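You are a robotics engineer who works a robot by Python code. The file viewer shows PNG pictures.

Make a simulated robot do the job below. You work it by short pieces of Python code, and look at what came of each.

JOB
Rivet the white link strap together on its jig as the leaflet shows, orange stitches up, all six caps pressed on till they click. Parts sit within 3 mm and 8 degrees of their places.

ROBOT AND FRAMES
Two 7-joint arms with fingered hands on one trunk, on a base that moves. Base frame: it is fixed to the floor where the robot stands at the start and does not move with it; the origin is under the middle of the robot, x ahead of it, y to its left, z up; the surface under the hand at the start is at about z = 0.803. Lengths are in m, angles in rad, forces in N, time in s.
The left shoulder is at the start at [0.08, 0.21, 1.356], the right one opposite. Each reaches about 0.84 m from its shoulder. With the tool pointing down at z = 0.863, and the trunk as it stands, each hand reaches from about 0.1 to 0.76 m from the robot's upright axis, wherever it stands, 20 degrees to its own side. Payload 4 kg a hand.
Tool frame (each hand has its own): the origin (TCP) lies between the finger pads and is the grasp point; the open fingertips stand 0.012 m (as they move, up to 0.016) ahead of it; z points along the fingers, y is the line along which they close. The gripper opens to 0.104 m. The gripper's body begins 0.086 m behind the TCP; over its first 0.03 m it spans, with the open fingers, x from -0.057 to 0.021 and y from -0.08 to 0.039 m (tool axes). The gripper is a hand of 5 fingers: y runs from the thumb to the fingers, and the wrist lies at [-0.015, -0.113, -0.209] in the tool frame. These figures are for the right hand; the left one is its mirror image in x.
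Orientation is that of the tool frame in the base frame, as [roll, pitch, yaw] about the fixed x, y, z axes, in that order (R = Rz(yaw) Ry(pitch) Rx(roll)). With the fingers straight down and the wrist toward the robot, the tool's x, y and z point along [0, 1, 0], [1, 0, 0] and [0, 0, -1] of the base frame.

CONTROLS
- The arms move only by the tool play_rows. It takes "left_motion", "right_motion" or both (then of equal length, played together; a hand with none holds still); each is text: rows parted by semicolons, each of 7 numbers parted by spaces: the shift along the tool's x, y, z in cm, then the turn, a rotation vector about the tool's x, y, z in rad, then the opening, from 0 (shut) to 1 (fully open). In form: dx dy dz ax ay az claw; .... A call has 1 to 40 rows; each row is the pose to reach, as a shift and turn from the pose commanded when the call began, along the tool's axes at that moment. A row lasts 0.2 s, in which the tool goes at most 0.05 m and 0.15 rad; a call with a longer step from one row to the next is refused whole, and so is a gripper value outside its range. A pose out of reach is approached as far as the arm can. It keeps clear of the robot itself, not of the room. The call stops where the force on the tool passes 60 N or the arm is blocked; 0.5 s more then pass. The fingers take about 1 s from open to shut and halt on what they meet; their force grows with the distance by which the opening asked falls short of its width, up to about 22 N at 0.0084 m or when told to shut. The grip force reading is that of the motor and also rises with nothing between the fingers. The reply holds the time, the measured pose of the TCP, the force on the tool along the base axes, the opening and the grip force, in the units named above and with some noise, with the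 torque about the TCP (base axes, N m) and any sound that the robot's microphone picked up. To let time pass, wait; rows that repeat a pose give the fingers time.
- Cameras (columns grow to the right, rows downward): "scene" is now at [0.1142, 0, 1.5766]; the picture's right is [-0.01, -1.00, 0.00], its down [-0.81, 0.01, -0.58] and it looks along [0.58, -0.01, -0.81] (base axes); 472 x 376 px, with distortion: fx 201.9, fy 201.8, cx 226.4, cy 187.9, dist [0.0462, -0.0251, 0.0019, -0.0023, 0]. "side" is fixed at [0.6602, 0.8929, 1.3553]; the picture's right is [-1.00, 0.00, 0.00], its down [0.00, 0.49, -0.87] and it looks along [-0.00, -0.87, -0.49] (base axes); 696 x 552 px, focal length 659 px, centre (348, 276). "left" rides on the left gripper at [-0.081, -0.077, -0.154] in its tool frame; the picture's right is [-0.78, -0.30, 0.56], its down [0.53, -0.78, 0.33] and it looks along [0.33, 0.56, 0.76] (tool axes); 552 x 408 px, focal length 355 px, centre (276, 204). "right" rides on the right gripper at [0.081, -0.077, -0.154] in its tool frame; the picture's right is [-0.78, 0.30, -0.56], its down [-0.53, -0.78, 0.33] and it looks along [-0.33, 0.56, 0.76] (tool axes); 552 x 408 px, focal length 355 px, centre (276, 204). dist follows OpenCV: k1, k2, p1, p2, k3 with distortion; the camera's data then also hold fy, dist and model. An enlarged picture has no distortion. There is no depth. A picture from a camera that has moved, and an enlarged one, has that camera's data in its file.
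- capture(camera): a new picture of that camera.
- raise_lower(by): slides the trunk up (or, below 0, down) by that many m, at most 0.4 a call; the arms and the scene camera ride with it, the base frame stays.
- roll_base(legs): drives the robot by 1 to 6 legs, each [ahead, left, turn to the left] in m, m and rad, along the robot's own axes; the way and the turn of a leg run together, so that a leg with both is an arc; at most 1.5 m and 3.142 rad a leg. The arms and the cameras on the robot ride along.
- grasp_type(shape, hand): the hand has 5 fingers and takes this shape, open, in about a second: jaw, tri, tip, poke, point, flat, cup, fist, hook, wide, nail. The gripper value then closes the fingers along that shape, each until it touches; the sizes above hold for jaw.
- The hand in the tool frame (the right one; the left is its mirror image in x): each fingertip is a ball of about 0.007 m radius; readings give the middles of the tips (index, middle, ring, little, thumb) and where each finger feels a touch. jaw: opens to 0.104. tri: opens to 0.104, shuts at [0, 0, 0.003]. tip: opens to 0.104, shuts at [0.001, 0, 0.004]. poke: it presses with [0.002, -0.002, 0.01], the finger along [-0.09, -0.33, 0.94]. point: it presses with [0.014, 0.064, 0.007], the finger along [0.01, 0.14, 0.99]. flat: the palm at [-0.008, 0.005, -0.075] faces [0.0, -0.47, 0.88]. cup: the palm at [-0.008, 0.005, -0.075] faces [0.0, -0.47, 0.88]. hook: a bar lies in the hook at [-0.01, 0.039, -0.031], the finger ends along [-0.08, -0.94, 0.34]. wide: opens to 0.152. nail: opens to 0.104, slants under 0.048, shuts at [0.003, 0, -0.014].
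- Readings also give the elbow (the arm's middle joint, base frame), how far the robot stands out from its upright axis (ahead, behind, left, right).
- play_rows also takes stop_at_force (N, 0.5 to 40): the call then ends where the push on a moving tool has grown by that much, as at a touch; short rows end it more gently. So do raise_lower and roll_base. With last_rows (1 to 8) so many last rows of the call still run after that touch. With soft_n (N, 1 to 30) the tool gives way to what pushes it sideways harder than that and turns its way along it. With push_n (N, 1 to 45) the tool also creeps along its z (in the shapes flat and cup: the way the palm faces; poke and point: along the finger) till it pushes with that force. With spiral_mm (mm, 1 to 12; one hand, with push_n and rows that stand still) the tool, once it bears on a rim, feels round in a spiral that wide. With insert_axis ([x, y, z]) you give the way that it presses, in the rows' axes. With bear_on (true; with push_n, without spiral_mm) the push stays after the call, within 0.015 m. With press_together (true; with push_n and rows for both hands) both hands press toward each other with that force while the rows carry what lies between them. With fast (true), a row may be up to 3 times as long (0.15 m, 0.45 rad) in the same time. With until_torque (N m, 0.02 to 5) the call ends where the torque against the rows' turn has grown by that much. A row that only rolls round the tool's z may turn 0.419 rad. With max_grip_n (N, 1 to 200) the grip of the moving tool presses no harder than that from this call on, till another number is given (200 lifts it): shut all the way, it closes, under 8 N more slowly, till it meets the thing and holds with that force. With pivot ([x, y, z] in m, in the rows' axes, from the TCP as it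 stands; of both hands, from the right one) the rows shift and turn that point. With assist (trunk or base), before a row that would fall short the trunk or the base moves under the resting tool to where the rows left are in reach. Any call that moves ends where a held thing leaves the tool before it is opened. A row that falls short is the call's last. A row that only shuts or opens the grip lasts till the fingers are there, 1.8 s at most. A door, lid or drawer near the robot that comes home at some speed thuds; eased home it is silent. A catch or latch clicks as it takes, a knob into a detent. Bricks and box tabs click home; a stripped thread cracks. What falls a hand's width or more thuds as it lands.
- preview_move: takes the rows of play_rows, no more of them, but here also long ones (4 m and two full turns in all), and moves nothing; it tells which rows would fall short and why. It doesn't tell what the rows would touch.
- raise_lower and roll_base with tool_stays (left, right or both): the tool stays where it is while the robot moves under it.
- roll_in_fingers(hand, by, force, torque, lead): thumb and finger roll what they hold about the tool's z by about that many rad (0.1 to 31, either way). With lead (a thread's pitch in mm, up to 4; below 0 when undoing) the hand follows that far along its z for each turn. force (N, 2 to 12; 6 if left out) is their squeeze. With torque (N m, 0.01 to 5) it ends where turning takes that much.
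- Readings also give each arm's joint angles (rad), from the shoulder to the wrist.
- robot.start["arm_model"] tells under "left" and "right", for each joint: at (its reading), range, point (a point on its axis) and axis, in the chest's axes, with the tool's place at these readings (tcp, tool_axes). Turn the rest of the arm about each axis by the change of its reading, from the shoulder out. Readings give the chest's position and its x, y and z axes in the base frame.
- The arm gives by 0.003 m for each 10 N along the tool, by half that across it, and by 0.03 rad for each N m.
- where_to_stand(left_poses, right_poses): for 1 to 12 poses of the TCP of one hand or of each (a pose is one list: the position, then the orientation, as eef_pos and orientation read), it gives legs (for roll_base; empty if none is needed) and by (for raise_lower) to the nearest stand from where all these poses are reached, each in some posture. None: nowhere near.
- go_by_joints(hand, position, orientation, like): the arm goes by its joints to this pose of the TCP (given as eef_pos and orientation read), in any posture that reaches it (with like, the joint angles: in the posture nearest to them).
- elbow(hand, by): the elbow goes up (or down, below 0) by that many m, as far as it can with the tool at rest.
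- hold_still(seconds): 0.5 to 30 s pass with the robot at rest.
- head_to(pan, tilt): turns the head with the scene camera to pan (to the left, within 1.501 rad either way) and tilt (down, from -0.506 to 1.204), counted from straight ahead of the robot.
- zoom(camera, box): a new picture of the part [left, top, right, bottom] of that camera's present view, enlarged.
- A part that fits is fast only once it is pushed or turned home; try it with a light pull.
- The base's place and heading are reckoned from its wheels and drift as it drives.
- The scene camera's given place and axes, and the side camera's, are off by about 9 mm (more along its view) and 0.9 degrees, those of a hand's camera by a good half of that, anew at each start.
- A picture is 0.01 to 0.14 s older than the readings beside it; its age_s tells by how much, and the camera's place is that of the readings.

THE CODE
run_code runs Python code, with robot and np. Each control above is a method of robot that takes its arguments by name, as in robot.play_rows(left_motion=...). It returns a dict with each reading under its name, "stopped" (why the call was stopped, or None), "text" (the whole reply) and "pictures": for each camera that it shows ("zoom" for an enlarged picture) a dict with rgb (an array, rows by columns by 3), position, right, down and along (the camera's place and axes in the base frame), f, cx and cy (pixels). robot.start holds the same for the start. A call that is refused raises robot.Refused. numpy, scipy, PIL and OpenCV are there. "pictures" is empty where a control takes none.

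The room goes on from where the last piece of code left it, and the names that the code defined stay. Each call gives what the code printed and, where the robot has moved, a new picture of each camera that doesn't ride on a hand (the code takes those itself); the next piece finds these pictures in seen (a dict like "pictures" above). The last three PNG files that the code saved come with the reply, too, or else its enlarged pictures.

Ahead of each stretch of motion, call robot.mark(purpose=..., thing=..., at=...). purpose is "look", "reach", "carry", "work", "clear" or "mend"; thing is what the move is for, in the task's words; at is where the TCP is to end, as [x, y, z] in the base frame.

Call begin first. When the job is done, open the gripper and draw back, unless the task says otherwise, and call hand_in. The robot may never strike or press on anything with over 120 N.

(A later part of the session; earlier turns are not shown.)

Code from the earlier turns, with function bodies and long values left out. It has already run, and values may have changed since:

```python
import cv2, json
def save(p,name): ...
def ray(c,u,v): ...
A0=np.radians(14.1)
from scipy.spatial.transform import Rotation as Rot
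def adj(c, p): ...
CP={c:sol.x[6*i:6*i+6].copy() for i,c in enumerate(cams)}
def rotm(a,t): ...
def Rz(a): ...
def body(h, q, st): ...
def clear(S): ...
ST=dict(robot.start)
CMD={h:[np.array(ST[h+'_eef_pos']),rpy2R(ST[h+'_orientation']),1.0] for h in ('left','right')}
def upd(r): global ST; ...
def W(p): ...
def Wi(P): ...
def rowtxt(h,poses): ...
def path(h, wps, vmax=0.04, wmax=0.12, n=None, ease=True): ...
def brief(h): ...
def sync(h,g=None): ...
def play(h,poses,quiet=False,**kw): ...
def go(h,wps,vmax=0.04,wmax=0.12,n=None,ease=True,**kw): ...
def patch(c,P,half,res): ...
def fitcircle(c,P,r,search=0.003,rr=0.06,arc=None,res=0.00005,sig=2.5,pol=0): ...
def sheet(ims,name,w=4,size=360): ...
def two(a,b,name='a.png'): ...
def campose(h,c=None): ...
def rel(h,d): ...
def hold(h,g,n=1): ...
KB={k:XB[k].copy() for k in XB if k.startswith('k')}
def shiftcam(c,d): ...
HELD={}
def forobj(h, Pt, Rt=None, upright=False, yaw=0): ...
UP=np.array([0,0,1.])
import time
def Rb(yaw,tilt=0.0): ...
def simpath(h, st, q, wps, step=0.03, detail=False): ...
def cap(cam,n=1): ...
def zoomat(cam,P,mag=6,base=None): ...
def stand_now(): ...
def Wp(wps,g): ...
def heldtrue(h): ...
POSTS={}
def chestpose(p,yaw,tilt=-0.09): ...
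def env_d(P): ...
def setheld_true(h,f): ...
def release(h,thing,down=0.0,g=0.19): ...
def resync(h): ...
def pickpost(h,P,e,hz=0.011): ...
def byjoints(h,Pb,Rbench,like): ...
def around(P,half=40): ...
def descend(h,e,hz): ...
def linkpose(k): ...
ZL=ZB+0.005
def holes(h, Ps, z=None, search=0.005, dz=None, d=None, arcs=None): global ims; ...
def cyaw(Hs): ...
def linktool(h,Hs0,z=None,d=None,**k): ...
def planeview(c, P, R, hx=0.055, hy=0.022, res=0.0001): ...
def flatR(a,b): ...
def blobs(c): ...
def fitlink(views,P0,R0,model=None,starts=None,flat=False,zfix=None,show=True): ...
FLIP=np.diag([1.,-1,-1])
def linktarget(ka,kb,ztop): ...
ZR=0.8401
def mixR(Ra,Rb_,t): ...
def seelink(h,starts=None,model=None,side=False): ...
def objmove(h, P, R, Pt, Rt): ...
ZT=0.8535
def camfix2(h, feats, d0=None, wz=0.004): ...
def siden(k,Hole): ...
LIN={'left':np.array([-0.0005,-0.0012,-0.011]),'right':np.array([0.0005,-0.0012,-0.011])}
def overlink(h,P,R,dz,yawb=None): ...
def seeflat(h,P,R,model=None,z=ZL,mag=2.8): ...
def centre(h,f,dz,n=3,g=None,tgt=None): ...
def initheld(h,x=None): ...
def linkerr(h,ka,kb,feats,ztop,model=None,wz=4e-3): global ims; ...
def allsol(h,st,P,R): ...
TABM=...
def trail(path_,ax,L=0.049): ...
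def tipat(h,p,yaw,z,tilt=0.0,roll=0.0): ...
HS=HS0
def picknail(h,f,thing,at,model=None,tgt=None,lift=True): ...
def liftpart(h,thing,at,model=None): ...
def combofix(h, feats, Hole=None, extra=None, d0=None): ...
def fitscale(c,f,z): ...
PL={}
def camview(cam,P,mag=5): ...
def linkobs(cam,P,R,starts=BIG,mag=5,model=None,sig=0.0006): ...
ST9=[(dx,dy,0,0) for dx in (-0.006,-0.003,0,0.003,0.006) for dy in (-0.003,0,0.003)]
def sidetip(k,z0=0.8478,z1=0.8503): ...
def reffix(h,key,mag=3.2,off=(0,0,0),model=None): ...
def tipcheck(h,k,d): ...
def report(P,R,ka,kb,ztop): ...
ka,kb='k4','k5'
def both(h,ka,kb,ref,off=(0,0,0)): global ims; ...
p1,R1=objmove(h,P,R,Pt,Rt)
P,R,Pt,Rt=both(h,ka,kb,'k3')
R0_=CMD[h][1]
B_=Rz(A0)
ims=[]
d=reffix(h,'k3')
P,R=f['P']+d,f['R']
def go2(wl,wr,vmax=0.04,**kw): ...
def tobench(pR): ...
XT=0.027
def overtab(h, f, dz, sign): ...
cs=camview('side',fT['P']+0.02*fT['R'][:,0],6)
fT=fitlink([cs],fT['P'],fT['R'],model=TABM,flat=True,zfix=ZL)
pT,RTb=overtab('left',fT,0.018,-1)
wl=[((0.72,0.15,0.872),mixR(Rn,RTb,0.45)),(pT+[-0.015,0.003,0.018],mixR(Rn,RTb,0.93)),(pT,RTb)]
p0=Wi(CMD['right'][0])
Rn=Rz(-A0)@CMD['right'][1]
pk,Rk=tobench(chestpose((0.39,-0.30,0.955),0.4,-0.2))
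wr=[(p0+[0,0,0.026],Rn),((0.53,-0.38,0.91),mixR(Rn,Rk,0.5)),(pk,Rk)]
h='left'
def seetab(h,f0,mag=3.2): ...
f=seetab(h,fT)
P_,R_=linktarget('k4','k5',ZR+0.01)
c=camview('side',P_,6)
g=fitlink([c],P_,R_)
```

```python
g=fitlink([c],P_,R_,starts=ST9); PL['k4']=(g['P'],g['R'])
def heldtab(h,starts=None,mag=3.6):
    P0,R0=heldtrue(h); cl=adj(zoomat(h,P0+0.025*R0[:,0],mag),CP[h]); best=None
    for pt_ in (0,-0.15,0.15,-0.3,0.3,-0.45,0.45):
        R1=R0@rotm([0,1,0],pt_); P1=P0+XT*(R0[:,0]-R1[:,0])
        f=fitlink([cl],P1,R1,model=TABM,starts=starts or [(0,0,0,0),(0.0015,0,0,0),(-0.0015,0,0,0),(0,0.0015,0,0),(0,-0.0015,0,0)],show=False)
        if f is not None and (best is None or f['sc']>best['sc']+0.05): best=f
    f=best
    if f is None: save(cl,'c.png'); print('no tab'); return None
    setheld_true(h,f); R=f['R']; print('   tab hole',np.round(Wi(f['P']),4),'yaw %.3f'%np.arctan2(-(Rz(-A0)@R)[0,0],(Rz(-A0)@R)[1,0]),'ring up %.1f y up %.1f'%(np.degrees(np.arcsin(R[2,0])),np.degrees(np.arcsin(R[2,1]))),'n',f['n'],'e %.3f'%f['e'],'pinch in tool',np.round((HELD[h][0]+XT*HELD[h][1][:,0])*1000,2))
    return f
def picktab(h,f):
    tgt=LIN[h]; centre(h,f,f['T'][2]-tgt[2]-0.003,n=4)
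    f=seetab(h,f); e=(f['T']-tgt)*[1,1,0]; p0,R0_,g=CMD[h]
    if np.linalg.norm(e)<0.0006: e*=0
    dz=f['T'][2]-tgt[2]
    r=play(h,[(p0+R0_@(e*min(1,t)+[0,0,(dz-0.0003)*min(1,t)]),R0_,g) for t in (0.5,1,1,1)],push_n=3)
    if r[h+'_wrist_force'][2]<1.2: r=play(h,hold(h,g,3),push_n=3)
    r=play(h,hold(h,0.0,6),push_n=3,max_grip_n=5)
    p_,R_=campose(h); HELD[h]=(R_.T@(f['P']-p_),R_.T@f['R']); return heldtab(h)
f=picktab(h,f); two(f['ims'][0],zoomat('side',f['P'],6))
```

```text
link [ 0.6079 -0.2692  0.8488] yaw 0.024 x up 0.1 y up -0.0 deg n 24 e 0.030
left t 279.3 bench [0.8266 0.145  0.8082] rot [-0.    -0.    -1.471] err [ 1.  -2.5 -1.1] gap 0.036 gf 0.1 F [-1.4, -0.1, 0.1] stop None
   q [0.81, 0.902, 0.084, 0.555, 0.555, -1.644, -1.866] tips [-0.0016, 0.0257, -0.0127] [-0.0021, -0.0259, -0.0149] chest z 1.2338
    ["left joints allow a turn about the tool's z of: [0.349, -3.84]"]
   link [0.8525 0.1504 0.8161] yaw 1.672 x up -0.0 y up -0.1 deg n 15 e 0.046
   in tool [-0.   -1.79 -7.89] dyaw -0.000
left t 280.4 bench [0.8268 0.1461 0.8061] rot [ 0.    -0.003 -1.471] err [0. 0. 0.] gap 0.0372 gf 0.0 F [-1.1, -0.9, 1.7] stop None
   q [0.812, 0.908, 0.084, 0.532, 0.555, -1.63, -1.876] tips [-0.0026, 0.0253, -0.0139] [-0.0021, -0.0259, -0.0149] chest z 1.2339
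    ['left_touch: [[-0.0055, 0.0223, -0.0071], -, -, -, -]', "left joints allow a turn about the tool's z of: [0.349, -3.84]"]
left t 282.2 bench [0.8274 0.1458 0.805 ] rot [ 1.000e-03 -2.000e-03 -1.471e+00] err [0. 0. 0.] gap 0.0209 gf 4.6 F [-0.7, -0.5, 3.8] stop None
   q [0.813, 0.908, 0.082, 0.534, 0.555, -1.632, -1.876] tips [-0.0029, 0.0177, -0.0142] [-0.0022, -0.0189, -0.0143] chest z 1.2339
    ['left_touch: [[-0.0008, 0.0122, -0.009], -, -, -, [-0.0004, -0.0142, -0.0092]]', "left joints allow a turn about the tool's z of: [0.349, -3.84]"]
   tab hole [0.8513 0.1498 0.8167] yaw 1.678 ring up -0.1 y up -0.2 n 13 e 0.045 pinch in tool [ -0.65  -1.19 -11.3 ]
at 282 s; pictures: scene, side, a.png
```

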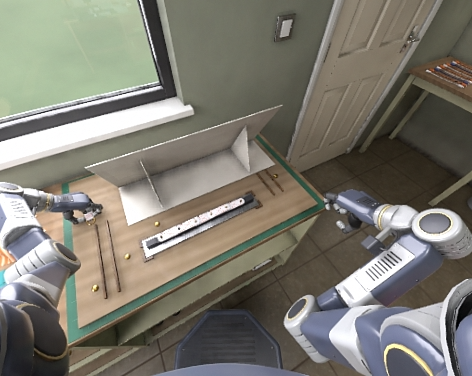

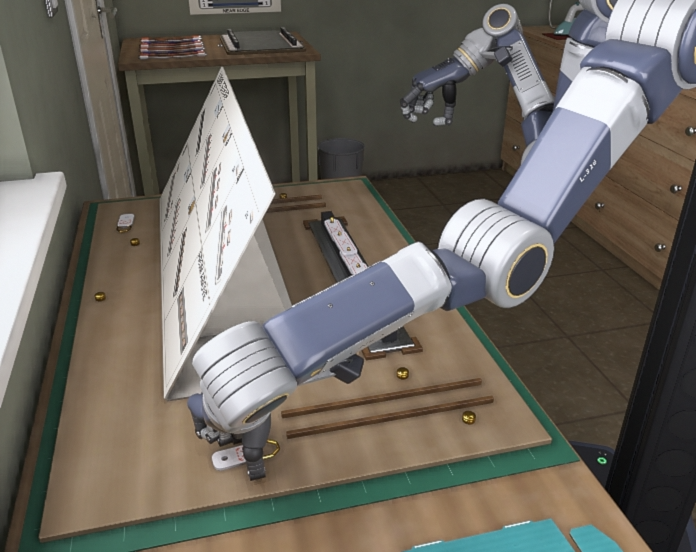

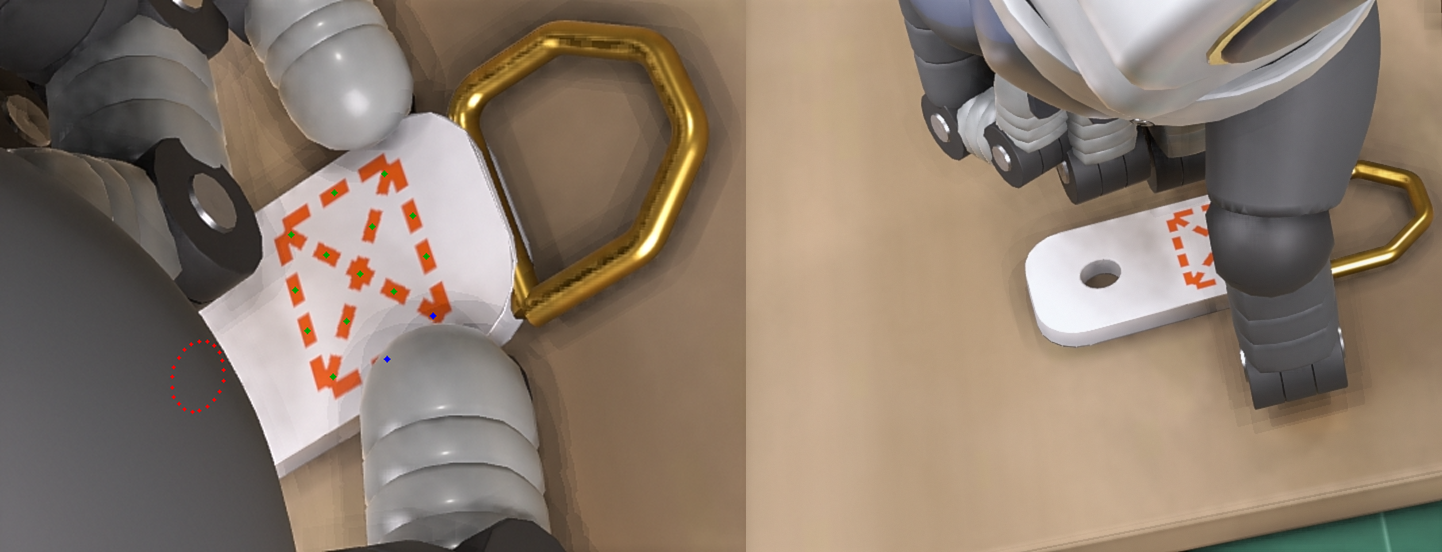

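```python
robot.mark(purpose='carry',thing='D-ring tab',at=list(KB['k6']+Rz(A0)@[0,-0.027,0.0])); p0,R0_,_=CMD[h]
play(h,[(p0+UP*z,R0_,0) for z in (0.004,0.012,0.02,0.028)]); time.sleep(0.3)
f=heldtab(h); resync(h); two(f['ims'][0],zoomat('side',f['P']+0.02*f['R'][:,0],6))
```

```text
left t 283.5 bench [0.8253 0.1456 0.8325] rot [ 1.000e-03 -2.000e-03 -1.471e+00] err [-2.  -0.7 -0.5] gap 0.0206 gf 5.4 F [0.9, 0.9, -1.0] stop None
   q [0.806, 0.902, 0.086, 0.639, 0.559, -1.712, -1.82] tips [-0.0029, 0.0177, -0.0142] [-0.0021, -0.0202, -0.0145] chest z 1.2338
    ['left_touch: [[-0.0003, 0.0118, -0.0087], -, -, -, [0.0012, -0.0138, -0.007]]', "left joints allow a turn about the tool's z of: [0.349, -3.84]"]
   tab hole [0.8525 0.1493 0.844 ] yaw 1.671 ring up -2.5 y up 2.2 n 13 e 0.045 pinch in tool [ -0.67  -1.53 -10.63]
at 283 s; pictures: scene, side, a.png
```

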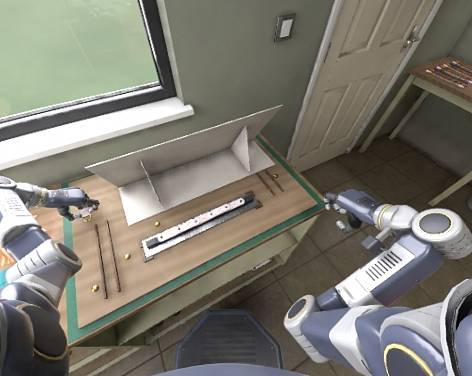

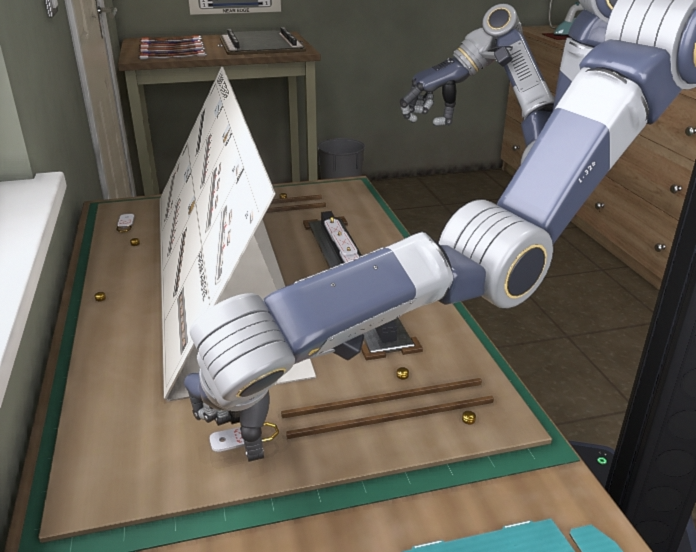

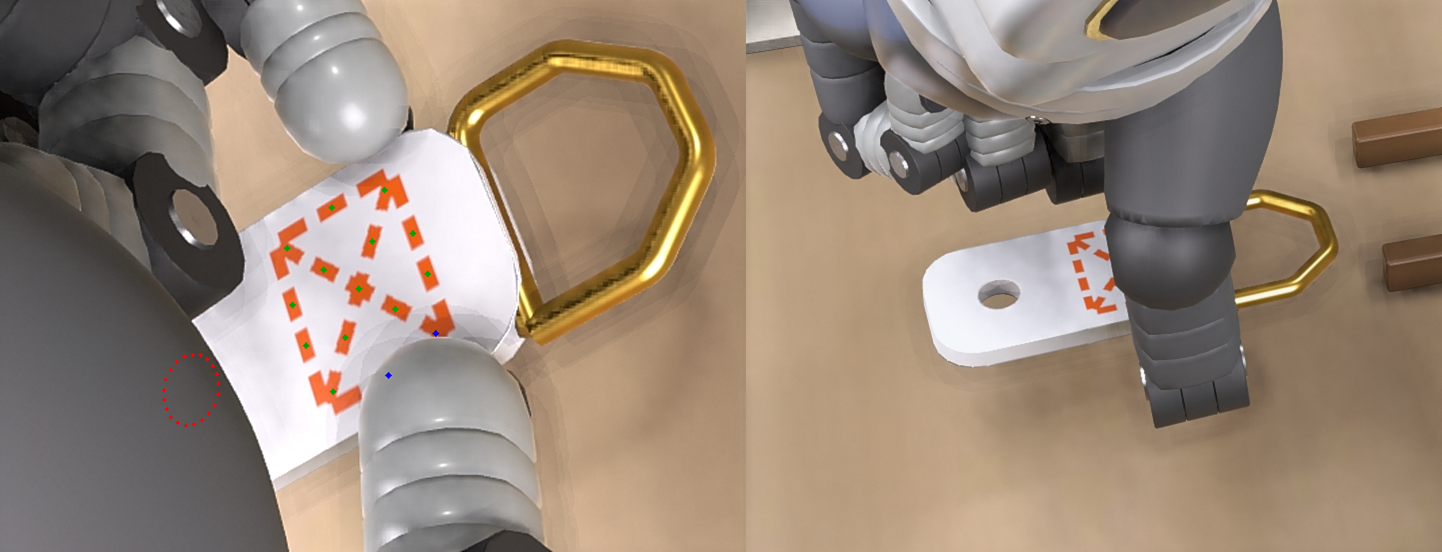

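```python
def tabtarget(k,ztop):
    s=1 if k=='k1' else -1; P=np.r_[POSTS[k][:2],ztop]; return P,flatR(W([0,s,0]),W([0,0,0]))
Pt,Rt=tabtarget('k6',ZT+0.005+0.012); pt,Rtt=forobj(h,Pt+Rz(A0)@[0.011,0,0],Rt@rotm([0,1,0],-0.04)); Rend=Rz(-A0)@Rtt; Rn=Rz(-A0)@CMD[h][1]
w=[((0.79,0.15,0.862),mixR(Rn,Rend,0.12)),((0.665,0.07,0.885),mixR(Rn,Rend,0.6)),((0.615,-0.12,0.885),mixR(Rn,Rend,0.95)),(Wi(pt)+[-0.003,0.06,0.014],Rend),(Wi(pt),Rend)]
m=simpath(h,stand_now(),np.array(ST[h+'_joint angles']),w)[0]; print(m); assert m['leaf']>0.015 and m['err']<0.002
go(h,Wp(w,0),vmax=0.036); time.sleep(0.4)
f=heldtab(h); two(cap(h),zoomat('right',Pt,4)); save(zoomat('side',Pt,7),'b.png')
```

```text
{'leaf': 0.073, 'sill': 0.16, 'wall': 0.198, 'guss': 0.088, 'jm': 0.145, 'err': 0.0, 'table': 0.043}
left t 289.5 bench [ 0.6211 -0.3904  0.8618] rot [-0.083  0.04  -0.002] err [ 2.5 -1.7  0.9] gap 0.0205 gf 5.3 F [-0.2, -0.3, -0.7] stop None
   q [-0.463, 0.73, -0.457, 1.098, -0.267, -1.536, 1.326] tips [-0.0029, 0.0177, -0.0142] [-0.0021, -0.0202, -0.0145] chest z 1.2342
    ['left_touch: [[0.0008, 0.0121, -0.0083], -, -, -, [0.0012, -0.0142, -0.0075]]', "left joints allow a turn about the tool's z of: [2.618, -1.047]"]
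   tab hole [ 0.6195 -0.3625  0.8728] yaw 3.137 ring up -1.7 y up -0.6 n 13 e 0.048 pinch in tool [ -0.79  -1.57 -10.26]
at 289 s; pictures: scene, side, a.png, b.png
```

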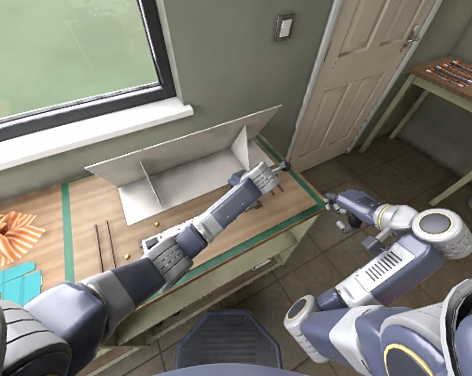

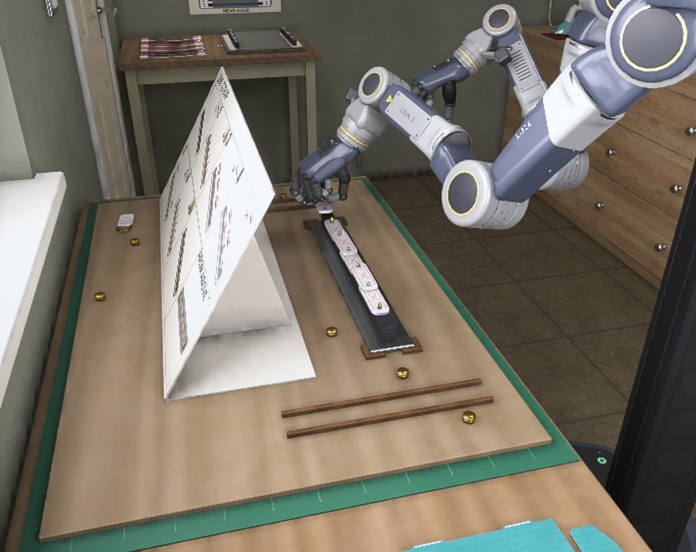

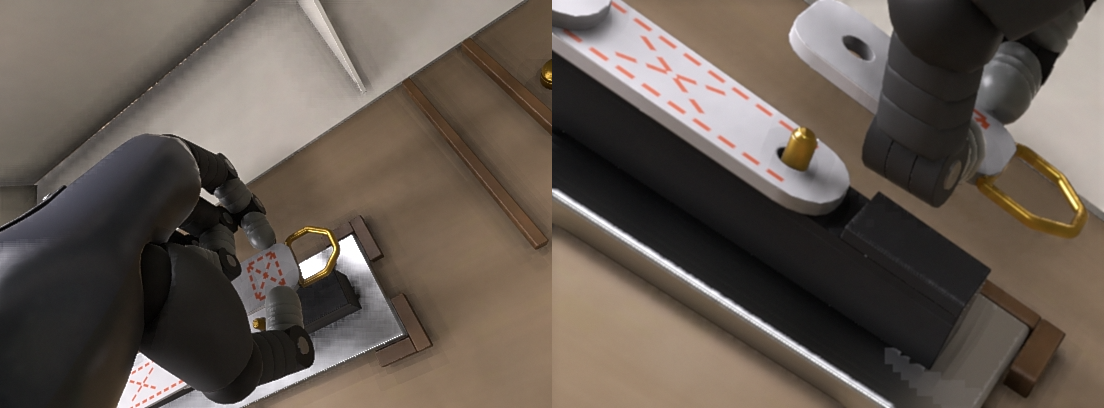

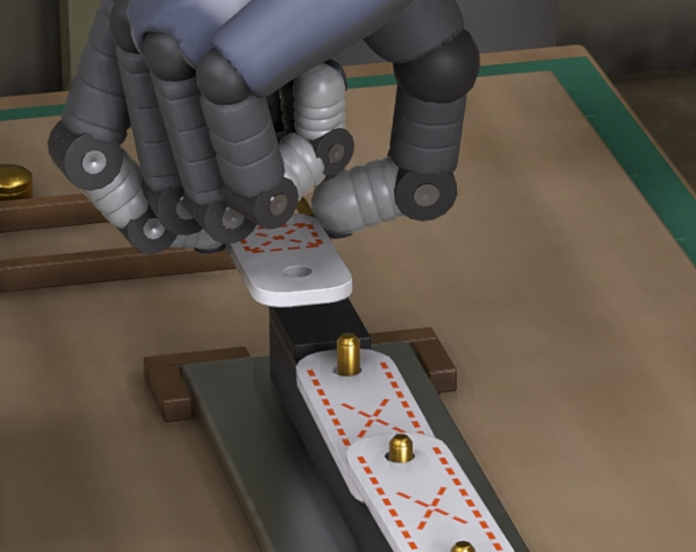

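```python
def tipview(cam,k,zs_=(0.8475,0.8503),base=None,d0=None,c=None):
    # shift of a camera so that post k shows where it is; returns the shift
    P=np.r_[POSTS[k][:2],0.85]; d0=np.zeros(3) if d0 is None else d0
    c=shiftcam(c or adj(zoomat(cam,P-d0,8),CP[cam]),d0); v=P-c['position']; hd=v*[1,1,0]; tn=-v[2]/np.linalg.norm(hd); hd/=np.linalg.norm(hd); x=np.cross(hd,UP)
    im=planeview(c,P,np.array([x,UP,np.cross(x,UP)]).T,hx=0.009,hy=0.009,res=0.00005); y=im.astype(float)
    m=(((y[...,0]-y[...,2])/(y[...,0]+15)>0.33)&(y[...,1]>0.58*y[...,0])&(y[...,2]<0.62*y[...,1]+8)).astype(np.uint8)
    m=cv2.morphologyEx(m,cv2.MORPH_CLOSE,np.ones((9,9),np.uint8)); n,lab,st,cen=cv2.connectedComponentsWithStats(m); i=1+st[1:,4].argmax(); m=lab==i
    r0=st[i,1]; top=0.859-r0*0.00005; zt=max(ZT+0.0015*tn,ZT-0.0012+0.002455*tn); rows=range(r0+int((0.0032+0.0015*tn)/0.00005),r0+int((0.005+0.0015*tn)/0.00005))
    e=np.median([(np.where(m[r_])[0].min(),np.where(m[r_])[0].max()) for r_ in rows],0); lat=e.mean()*0.00005-0.009
    im=im.copy(); im[r0,:]=(0,255,0); im[:,int(e[0])]=(0,255,0); im[:,int(e[1])]=(0,255,0); ims.append(im)
    print('   ',cam,k,'lateral %.2f up %.2f width %.2f'%(lat*1000,(top-zt)*1000,(e[1]-e[0])*0.05)); return d0-lat*x-(top-zt)*UP
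def holerays(Hole,shifts,search=0.005):
    A=np.eye(3)*0.02; b=0.02*Hole; rows=[]
    for cam,d in shifts.items():
        c=shiftcam(adj(zoomat(cam,Hole-d,8),CP[cam]),d); f_=fitcircle(c,Hole,0.00365,search=search,rr=0.02,pol=1); ims.append(f_['im']); r_=ray(c,*f_['px']); M=np.eye(3)-np.outer(r_,r_); A+=M; b+=M@c['position']; rows.append((M,c['position']))
    X=np.linalg.solve(A,b); print('   hole',np.round(Wi(X),4),'res',[round(float(np.linalg.norm(M@(X-p)))*1000,2) for M,p in rows]); return X
ims=[]; SH={'side':tipview('side','k6'),'right':tipview('right','k6')}; X=holerays(f['P'],SH); sheet(ims,'a.png'); print(np.round(Rz(-A0)@(X-f['P'])*1000,2))
```

```text
side k6 lateral -0.17 up 0.10 width 5.75
    right k6 lateral 0.68 up -0.09 width 5.65
   hole [ 0.6196 -0.3615  0.8728] res [0.06, 0.05]
[ 0.15  1.05 -0.01]
at 289 s; pictures: a.png
```

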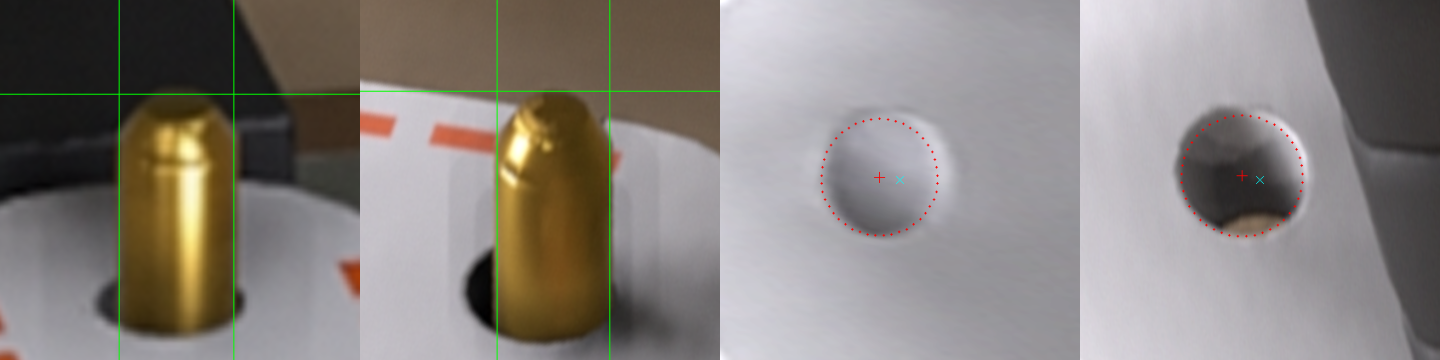

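```python
def refflat(cam,P,R,d):
    c=shiftcam(adj(zoomat(cam,P-d,4),CP[cam]),d); return fitlink([c],P,R,flat=True,zfix=P[2],starts=[(dx,dy,0,0) for dx in(-0.002,0,0.002) for dy in(-0.002,0,0.002)],show=False)
g=refflat('right',*PL['k5'],SH['right']); REF=(g['P'],g['R']); print(np.round(Wi(g['P']),4),g['n'],g['e'])
Pt,Rt=tabtarget('k6',ZT+0.005+0.002)
p1,R1=objmove(h,X,f['R'],Pt,Rt); go(h,[(CMD[h][0]+(p1-CMD[h][0])*[0.8,0.8,0.45],mixR(CMD[h][1],R1,0.8),0),(p1,R1,0)],n=5); time.sleep(0.35)
def tabnow(h,cam):
    global ims
    ims=[]; f=heldtab(h); g=refflat(cam,*REF,SH[cam]); SH[cam]=SH[cam]+REF[0]-g['P']; X=holerays(f['P'],SH); print('   hole - target',np.round(Rz(-A0)@(X-Pt)*1000,2),'turn',np.round(np.degrees(Rot.from_matrix(Rz(-A0)@f['R']@Rt.T@Rz(A0)).as_rotvec()),2)); return f,X
f,X=tabnow(h,'right'); ims+=[zoomat('right',Pt,6)['rgb'],zoomat('side',Pt,10)['rgb']]; sheet(ims,'a.png')
```

```text
Traceback (most recent call last):
  File "code172", line 3, in <module>
    g=refflat('right',*PL['k5'],SH['right']); REF=(g['P'],g['R']); print(np.round(Wi(g['P']),4),g['n'],g['e'])
                                                   ~^^^^^
TypeError: 'NoneType' object is not subscriptable
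at 289 s; pictures: 1576_zoom.png
```

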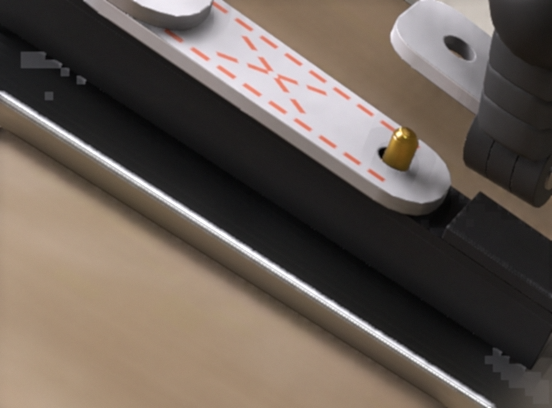

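```python
def refpatch(cam,P,d,half=0.012):
    c=shiftcam(adj(zoomat(cam,P-d,6),CP[cam]),d); im=patch(c,P,half,0.00005)[0].astype(np.float32); g=(im[...,0]-im[...,2])/(im[...,0]+20); return cv2.GaussianBlur(g,(0,0),3)
def refmatch(cam,P,d,T):
    g=refpatch(cam,P,d,0.0148); s=cv2.matchTemplate(g,T,cv2.TM_CCOEFF_NORMED); i,j=np.unravel_index(s.argmax(),s.shape); m=(s.shape[0]-1)/2
    e=Rz(A0)@np.array([(m-i)*0.00005,(m-j)*0.00005,0]); print('   ref moved',np.round(Rz(-A0)@e*1000,2)[:2],'%.2f'%s.max()); return d-e
PREF=PL['k5'][0]+Rz(A0)@[0,0.003,0]; TREF=refpatch('right',PREF,SH['right'])
Pt,Rt=tabtarget('k6',ZT+0.005+0.002)
p1,R1=objmove(h,X,f['R'],Pt,Rt); go(h,[(CMD[h][0]+(p1-CMD[h][0])*[0.8,0.8,0.45],mixR(CMD[h][1],R1,0.8),0),(p1,R1,0)],n=5); time.sleep(0.35)
def tabnow(h,cam):
    global ims
    ims=[]; f=heldtab(h); SH[cam]=refmatch(cam,PREF,SH[cam],TREF); X=holerays(f['P'],SH); print('   hole - target',np.round(Rz(-A0)@(X-Pt)*1000,2),'turn',np.round(np.degrees(Rot.from_matrix(Rz(-A0)@f['R']@Rt.T@Rz(A0)).as_rotvec()),2)); return f,X
f,X=tabnow(h,'right'); ims+=[zoomat('right',Pt,6)['rgb'],zoomat('side',Pt,10)['rgb']]; sheet(ims,'a.png')
```

```text
left t 291.5 bench [ 0.608  -0.3876  0.8494] rot [-0.115  0.03   0.004] err [ 1.2  0.8 -0. ] gap 0.0205 gf 4.9 F [0.4, 0.5, -1.0] stop None
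   q [-0.471, 0.674, -0.466, 1.134, -0.295, -1.508, 1.379] tips [-0.0029, 0.0177, -0.0142] [-0.0021, -0.0184, -0.0143] chest z 1.2342
    ['left_touch: [[0.0007, 0.0121, -0.0076], -, -, -, [0.0024, -0.014, -0.0067]]', "left joints allow a turn about the tool's z of: [2.793, -1.047]"]
   tab hole [ 0.608  -0.36    0.8595] yaw 3.121 ring up -0.3 y up -0.1 n 13 e 0.047 pinch in tool [ -0.44  -1.42 -10.23]
   ref moved [-0.15 -0.2 ] 1.00
   hole [ 0.6075 -0.3591  0.8591] res [0.07, 0.05]
   hole - target [ 0.58  1.92 -1.44] turn [ 0.26  0.1  -1.2 ]
at 292 s; pictures: scene, side, a.png
```

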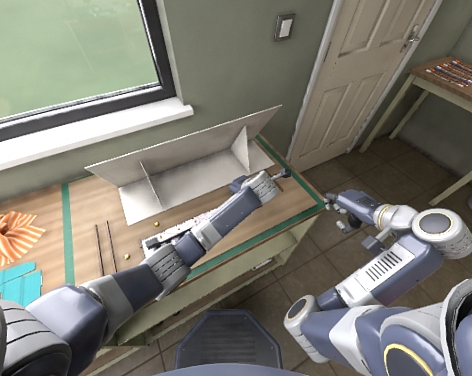

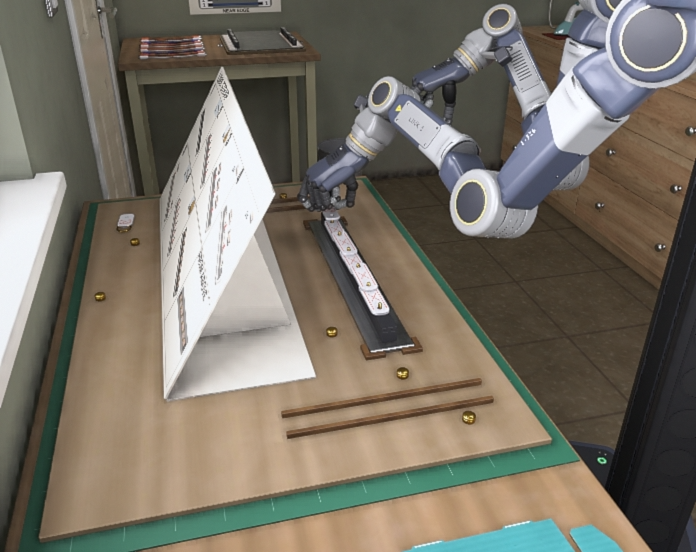

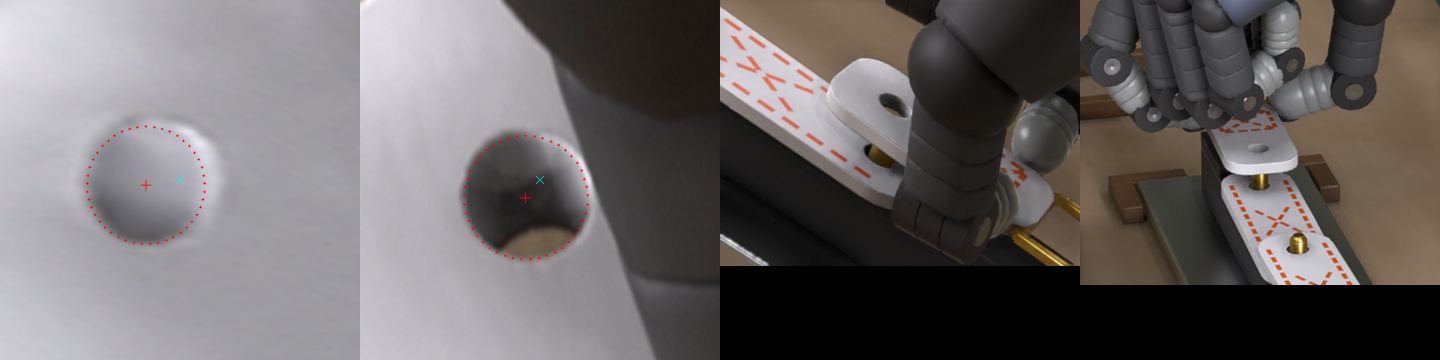

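```python
p1,R1=objmove(h,X,f['R'],np.r_[Pt[:2],X[2]]+Rz(A0)@[-0.0001,0.0001,0],Rt)
r=play(h,[(p1+0.0002*UP,R1,0),(p1-0.0008*UP,R1,0),(p1-0.003*UP,R1,0),(p1-0.006*UP,R1,0),(p1-0.0088*UP,R1,0)],stop_at_force=2.5); time.sleep(0.3)
f=heldtab(h); two(zoomat('right',Pt,6),zoomat('side',Pt,10))
```

```text
left t 293.0 bench [ 0.6078 -0.3892  0.8423] rot [-0.113  0.028  0.021] err [1.1 1.  1.6] gap 0.0205 gf 4.5 F [0.2, 0.4, 0.6] stop None
   q [-0.485, 0.675, -0.464, 1.1, -0.302, -1.496, 1.41] tips [-0.0029, 0.0177, -0.0142] [-0.0021, -0.0184, -0.0143] chest z 1.2342
    ['left_touch: [[0.001, 0.0123, -0.0079], -, -, -, [0.0025, -0.0146, -0.007]]', "left joints allow a turn about the tool's z of: [2.793, -1.047]"]
   tab hole [ 0.6066 -0.3623  0.8512] yaw 3.136 ring up -0.5 y up -0.0 n 13 e 0.046 pinch in tool [ -0.45  -1.44 -10.25]
at 293 s; pictures: scene, side, a.png
```

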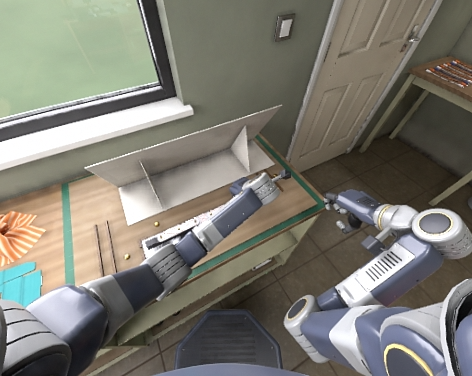

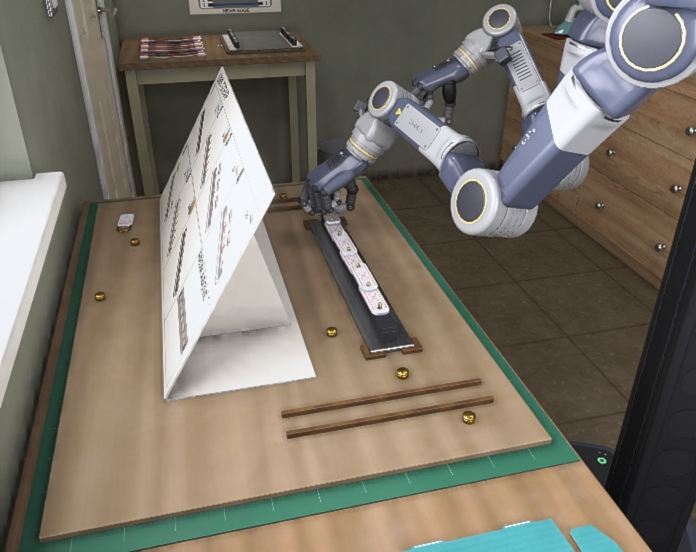

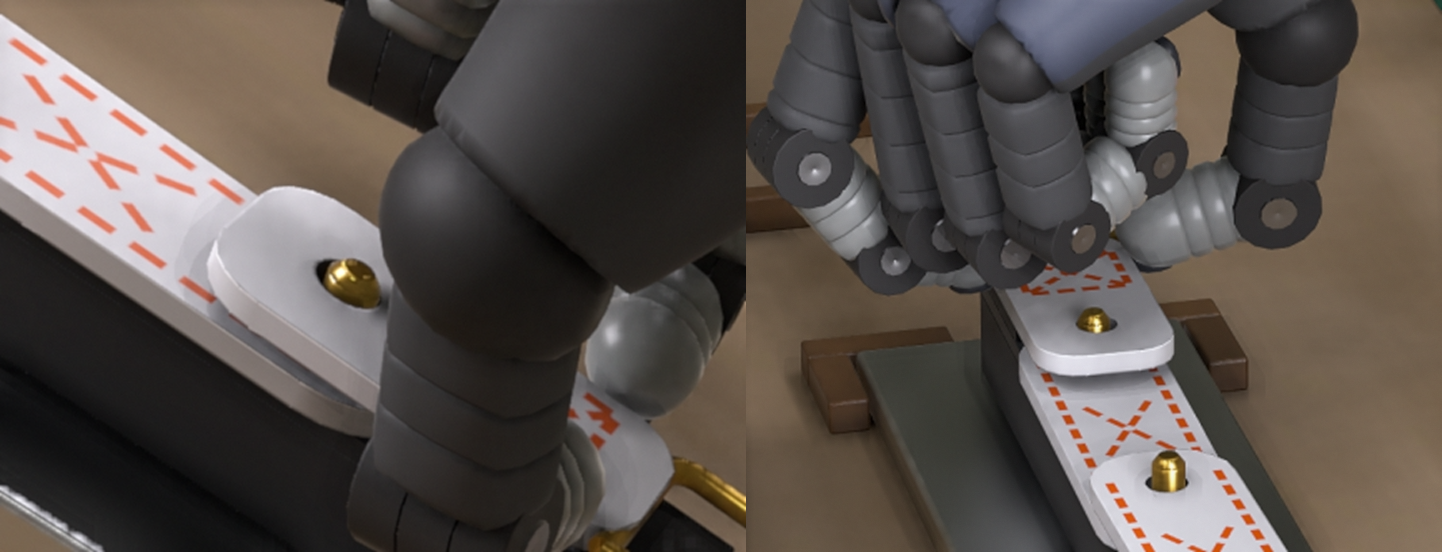

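```python
release(h,'D-ring tab',down=0.0018,g=0.33); time.sleep(0.2)
two(zoomat(h,Pt+Rz(A0)@[0,-0.03,-0.01],2.5),zoomat('side',Pt,10))
qR=np.array(ST['right_joint angles']); T2p=np.array([0.981,-0.514,0.8055])
def t2path(yaw=0.05): return [((0.86,-0.76,0.90),Rb(0.7)),((0.97,-0.68,0.86),Rb(0.35)),((0.987,-0.59,0.84),Rb(0.15)),(T2p+[0.002,0,0.018],Rb(yaw)),(T2p,Rb(yaw))]
for R_ in [(0.5,-0.985,1.1,-0.122),(0.5,-0.985,1.4,-0.122),(0.55,-0.985,1.3,-0.122),(0.6,-0.985,1.3,-0.122),(0.6,-0.985,1.57,-0.122),(0.65,-0.985,1.57,-0.122),(0.7,-0.985,1.57,-0.122),(0.7,-0.985,1.8,-0.122),(0.6,-0.985,1.3,-0.2),(0.65,-0.985,1.57,-0.2)]:
    p,Rr,S,_=body('right',qR,R_); c0=clear(S); m,q=simpath('right',R_,qR,t2path()); S=body('right',q,R_)[2]
    print(R_,np.round(p,2),'start %.3f'%min(c0.values()),m,np.round(q,2),'forearm %.3f'%(env_d(S[:,:3])['leaf']-S[:,3])[len(HS):].min())
```

```text
(0.5, -0.985, 1.1, -0.122) [ 0.95 -0.78  0.96] start 0.080 {'leaf': -0.015, 'sill': 0.125, 'wall': 0.044, 'guss': 0.043, 'jm': 0.126, 'err': 0.0, 'table': 0.132} [-0.37  0.8   0.47  0.77 -0.93 -1.24  1.21] forearm -0.015
(0.5, -0.985, 1.4, -0.122) [ 0.86 -0.65  0.96] start 0.023 {'leaf': -0.021, 'sill': 0.125, 'wall': 0.044, 'guss': 0.043, 'jm': 0.088, 'err': 0.0, 'table': 0.105} [-0.01  0.54  0.31  1.14 -0.73 -1.36  1.11] forearm -0.021
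(0.55, -0.985, 1.3, -0.122) [ 0.95 -0.69  0.96] start 0.052 {'leaf': -0.006, 'sill': 0.125, 'wall': 0.044, 'guss': 0.043, 'jm': 0.043, 'err': 0.0, 'table': 0.109} [-0.14  0.56  0.15  1.1  -0.69 -1.45  1.27] forearm -0.006
(0.6, -0.985, 1.3, -0.122) [ 1.   -0.69  0.96] start 0.002 {'leaf': 0.102, 'sill': 0.279, 'wall': -0.059, 'guss': 0.232, 'jm': -0.104, 'err': 0.018, 'table': 0.177} [-1.35 -1.26  0.85  2.49  0.11 -0.95  1.12] forearm 0.252
(0.6, -0.985, 1.57, -0.122) [ 0.9  -0.6   0.96] start 0.048 {'leaf': 0.039, 'sill': 0.205, 'wall': -0.071, 'guss': 0.122, 'jm': -0.585, 'err': 0.024, 'table': 0.129} [-1.24 -1.74  0.55  2.47 -0.42 -0.56  1.83] forearm 0.236
(0.65, -0.985, 1.57, -0.122) [ 0.95 -0.6   0.96] start 0.006 {'leaf': 0.061, 'sill': 0.185, 'wall': -0.121, 'guss': 0.164, 'jm': -0.388, 'err': 0.015, 'table': 0.129} [-1.19 -1.54  0.7   2.52 -0.11 -0.59  1.36] forearm 0.239
(0.7, -0.985, 1.57, -0.122) [ 1.   -0.6   0.96] start -0.044 {'leaf': 0.076, 'sill': 0.177, 'wall': -0.186, 'guss': 0.19, 'jm': -0.489, 'err': 0.016, 'table': 0.129} [-1.37 -1.64  0.84  2.46  0.1  -0.47  1.32] forearm 0.256
(0.7, -0.985, 1.8, -0.122) [ 0.91 -0.54  0.96] start 0.023 {'leaf': 0.028, 'sill': 0.156, 'wall': -0.156, 'guss': 0.097, 'jm': -0.436, 'err': 0.012, 'table': 0.097} [-1.05 -1.59  0.72  2.52 -0.05 -0.43  1.25] forearm 0.217
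(0.6, -0.985, 1.3, -0.2) [ 1.   -0.69  0.88] start 0.002 {'leaf': 0.087, 'sill': 0.278, 'wall': -0.075, 'guss': 0.234, 'jm': -0.541, 'err': 0.01, 'table': 0.157} [-1.42 -1.69  1.06  2.44  0.68 -0.5   0.98] forearm 0.255
(0.65, -0.985, 1.57, -0.2) [ 0.95 -0.6   0.88] start 0.006 {'leaf': 0.033, 'sill': 0.183, 'wall': -0.114, 'guss': 0.178, 'jm': -0.724, 'err': 0.017, 'table': 0.103} [-1.3  -1.88  0.92  2.44  0.69 -0.16  0.89] forearm 0.226
at 294 s; pictures: scene, side, a.png
```

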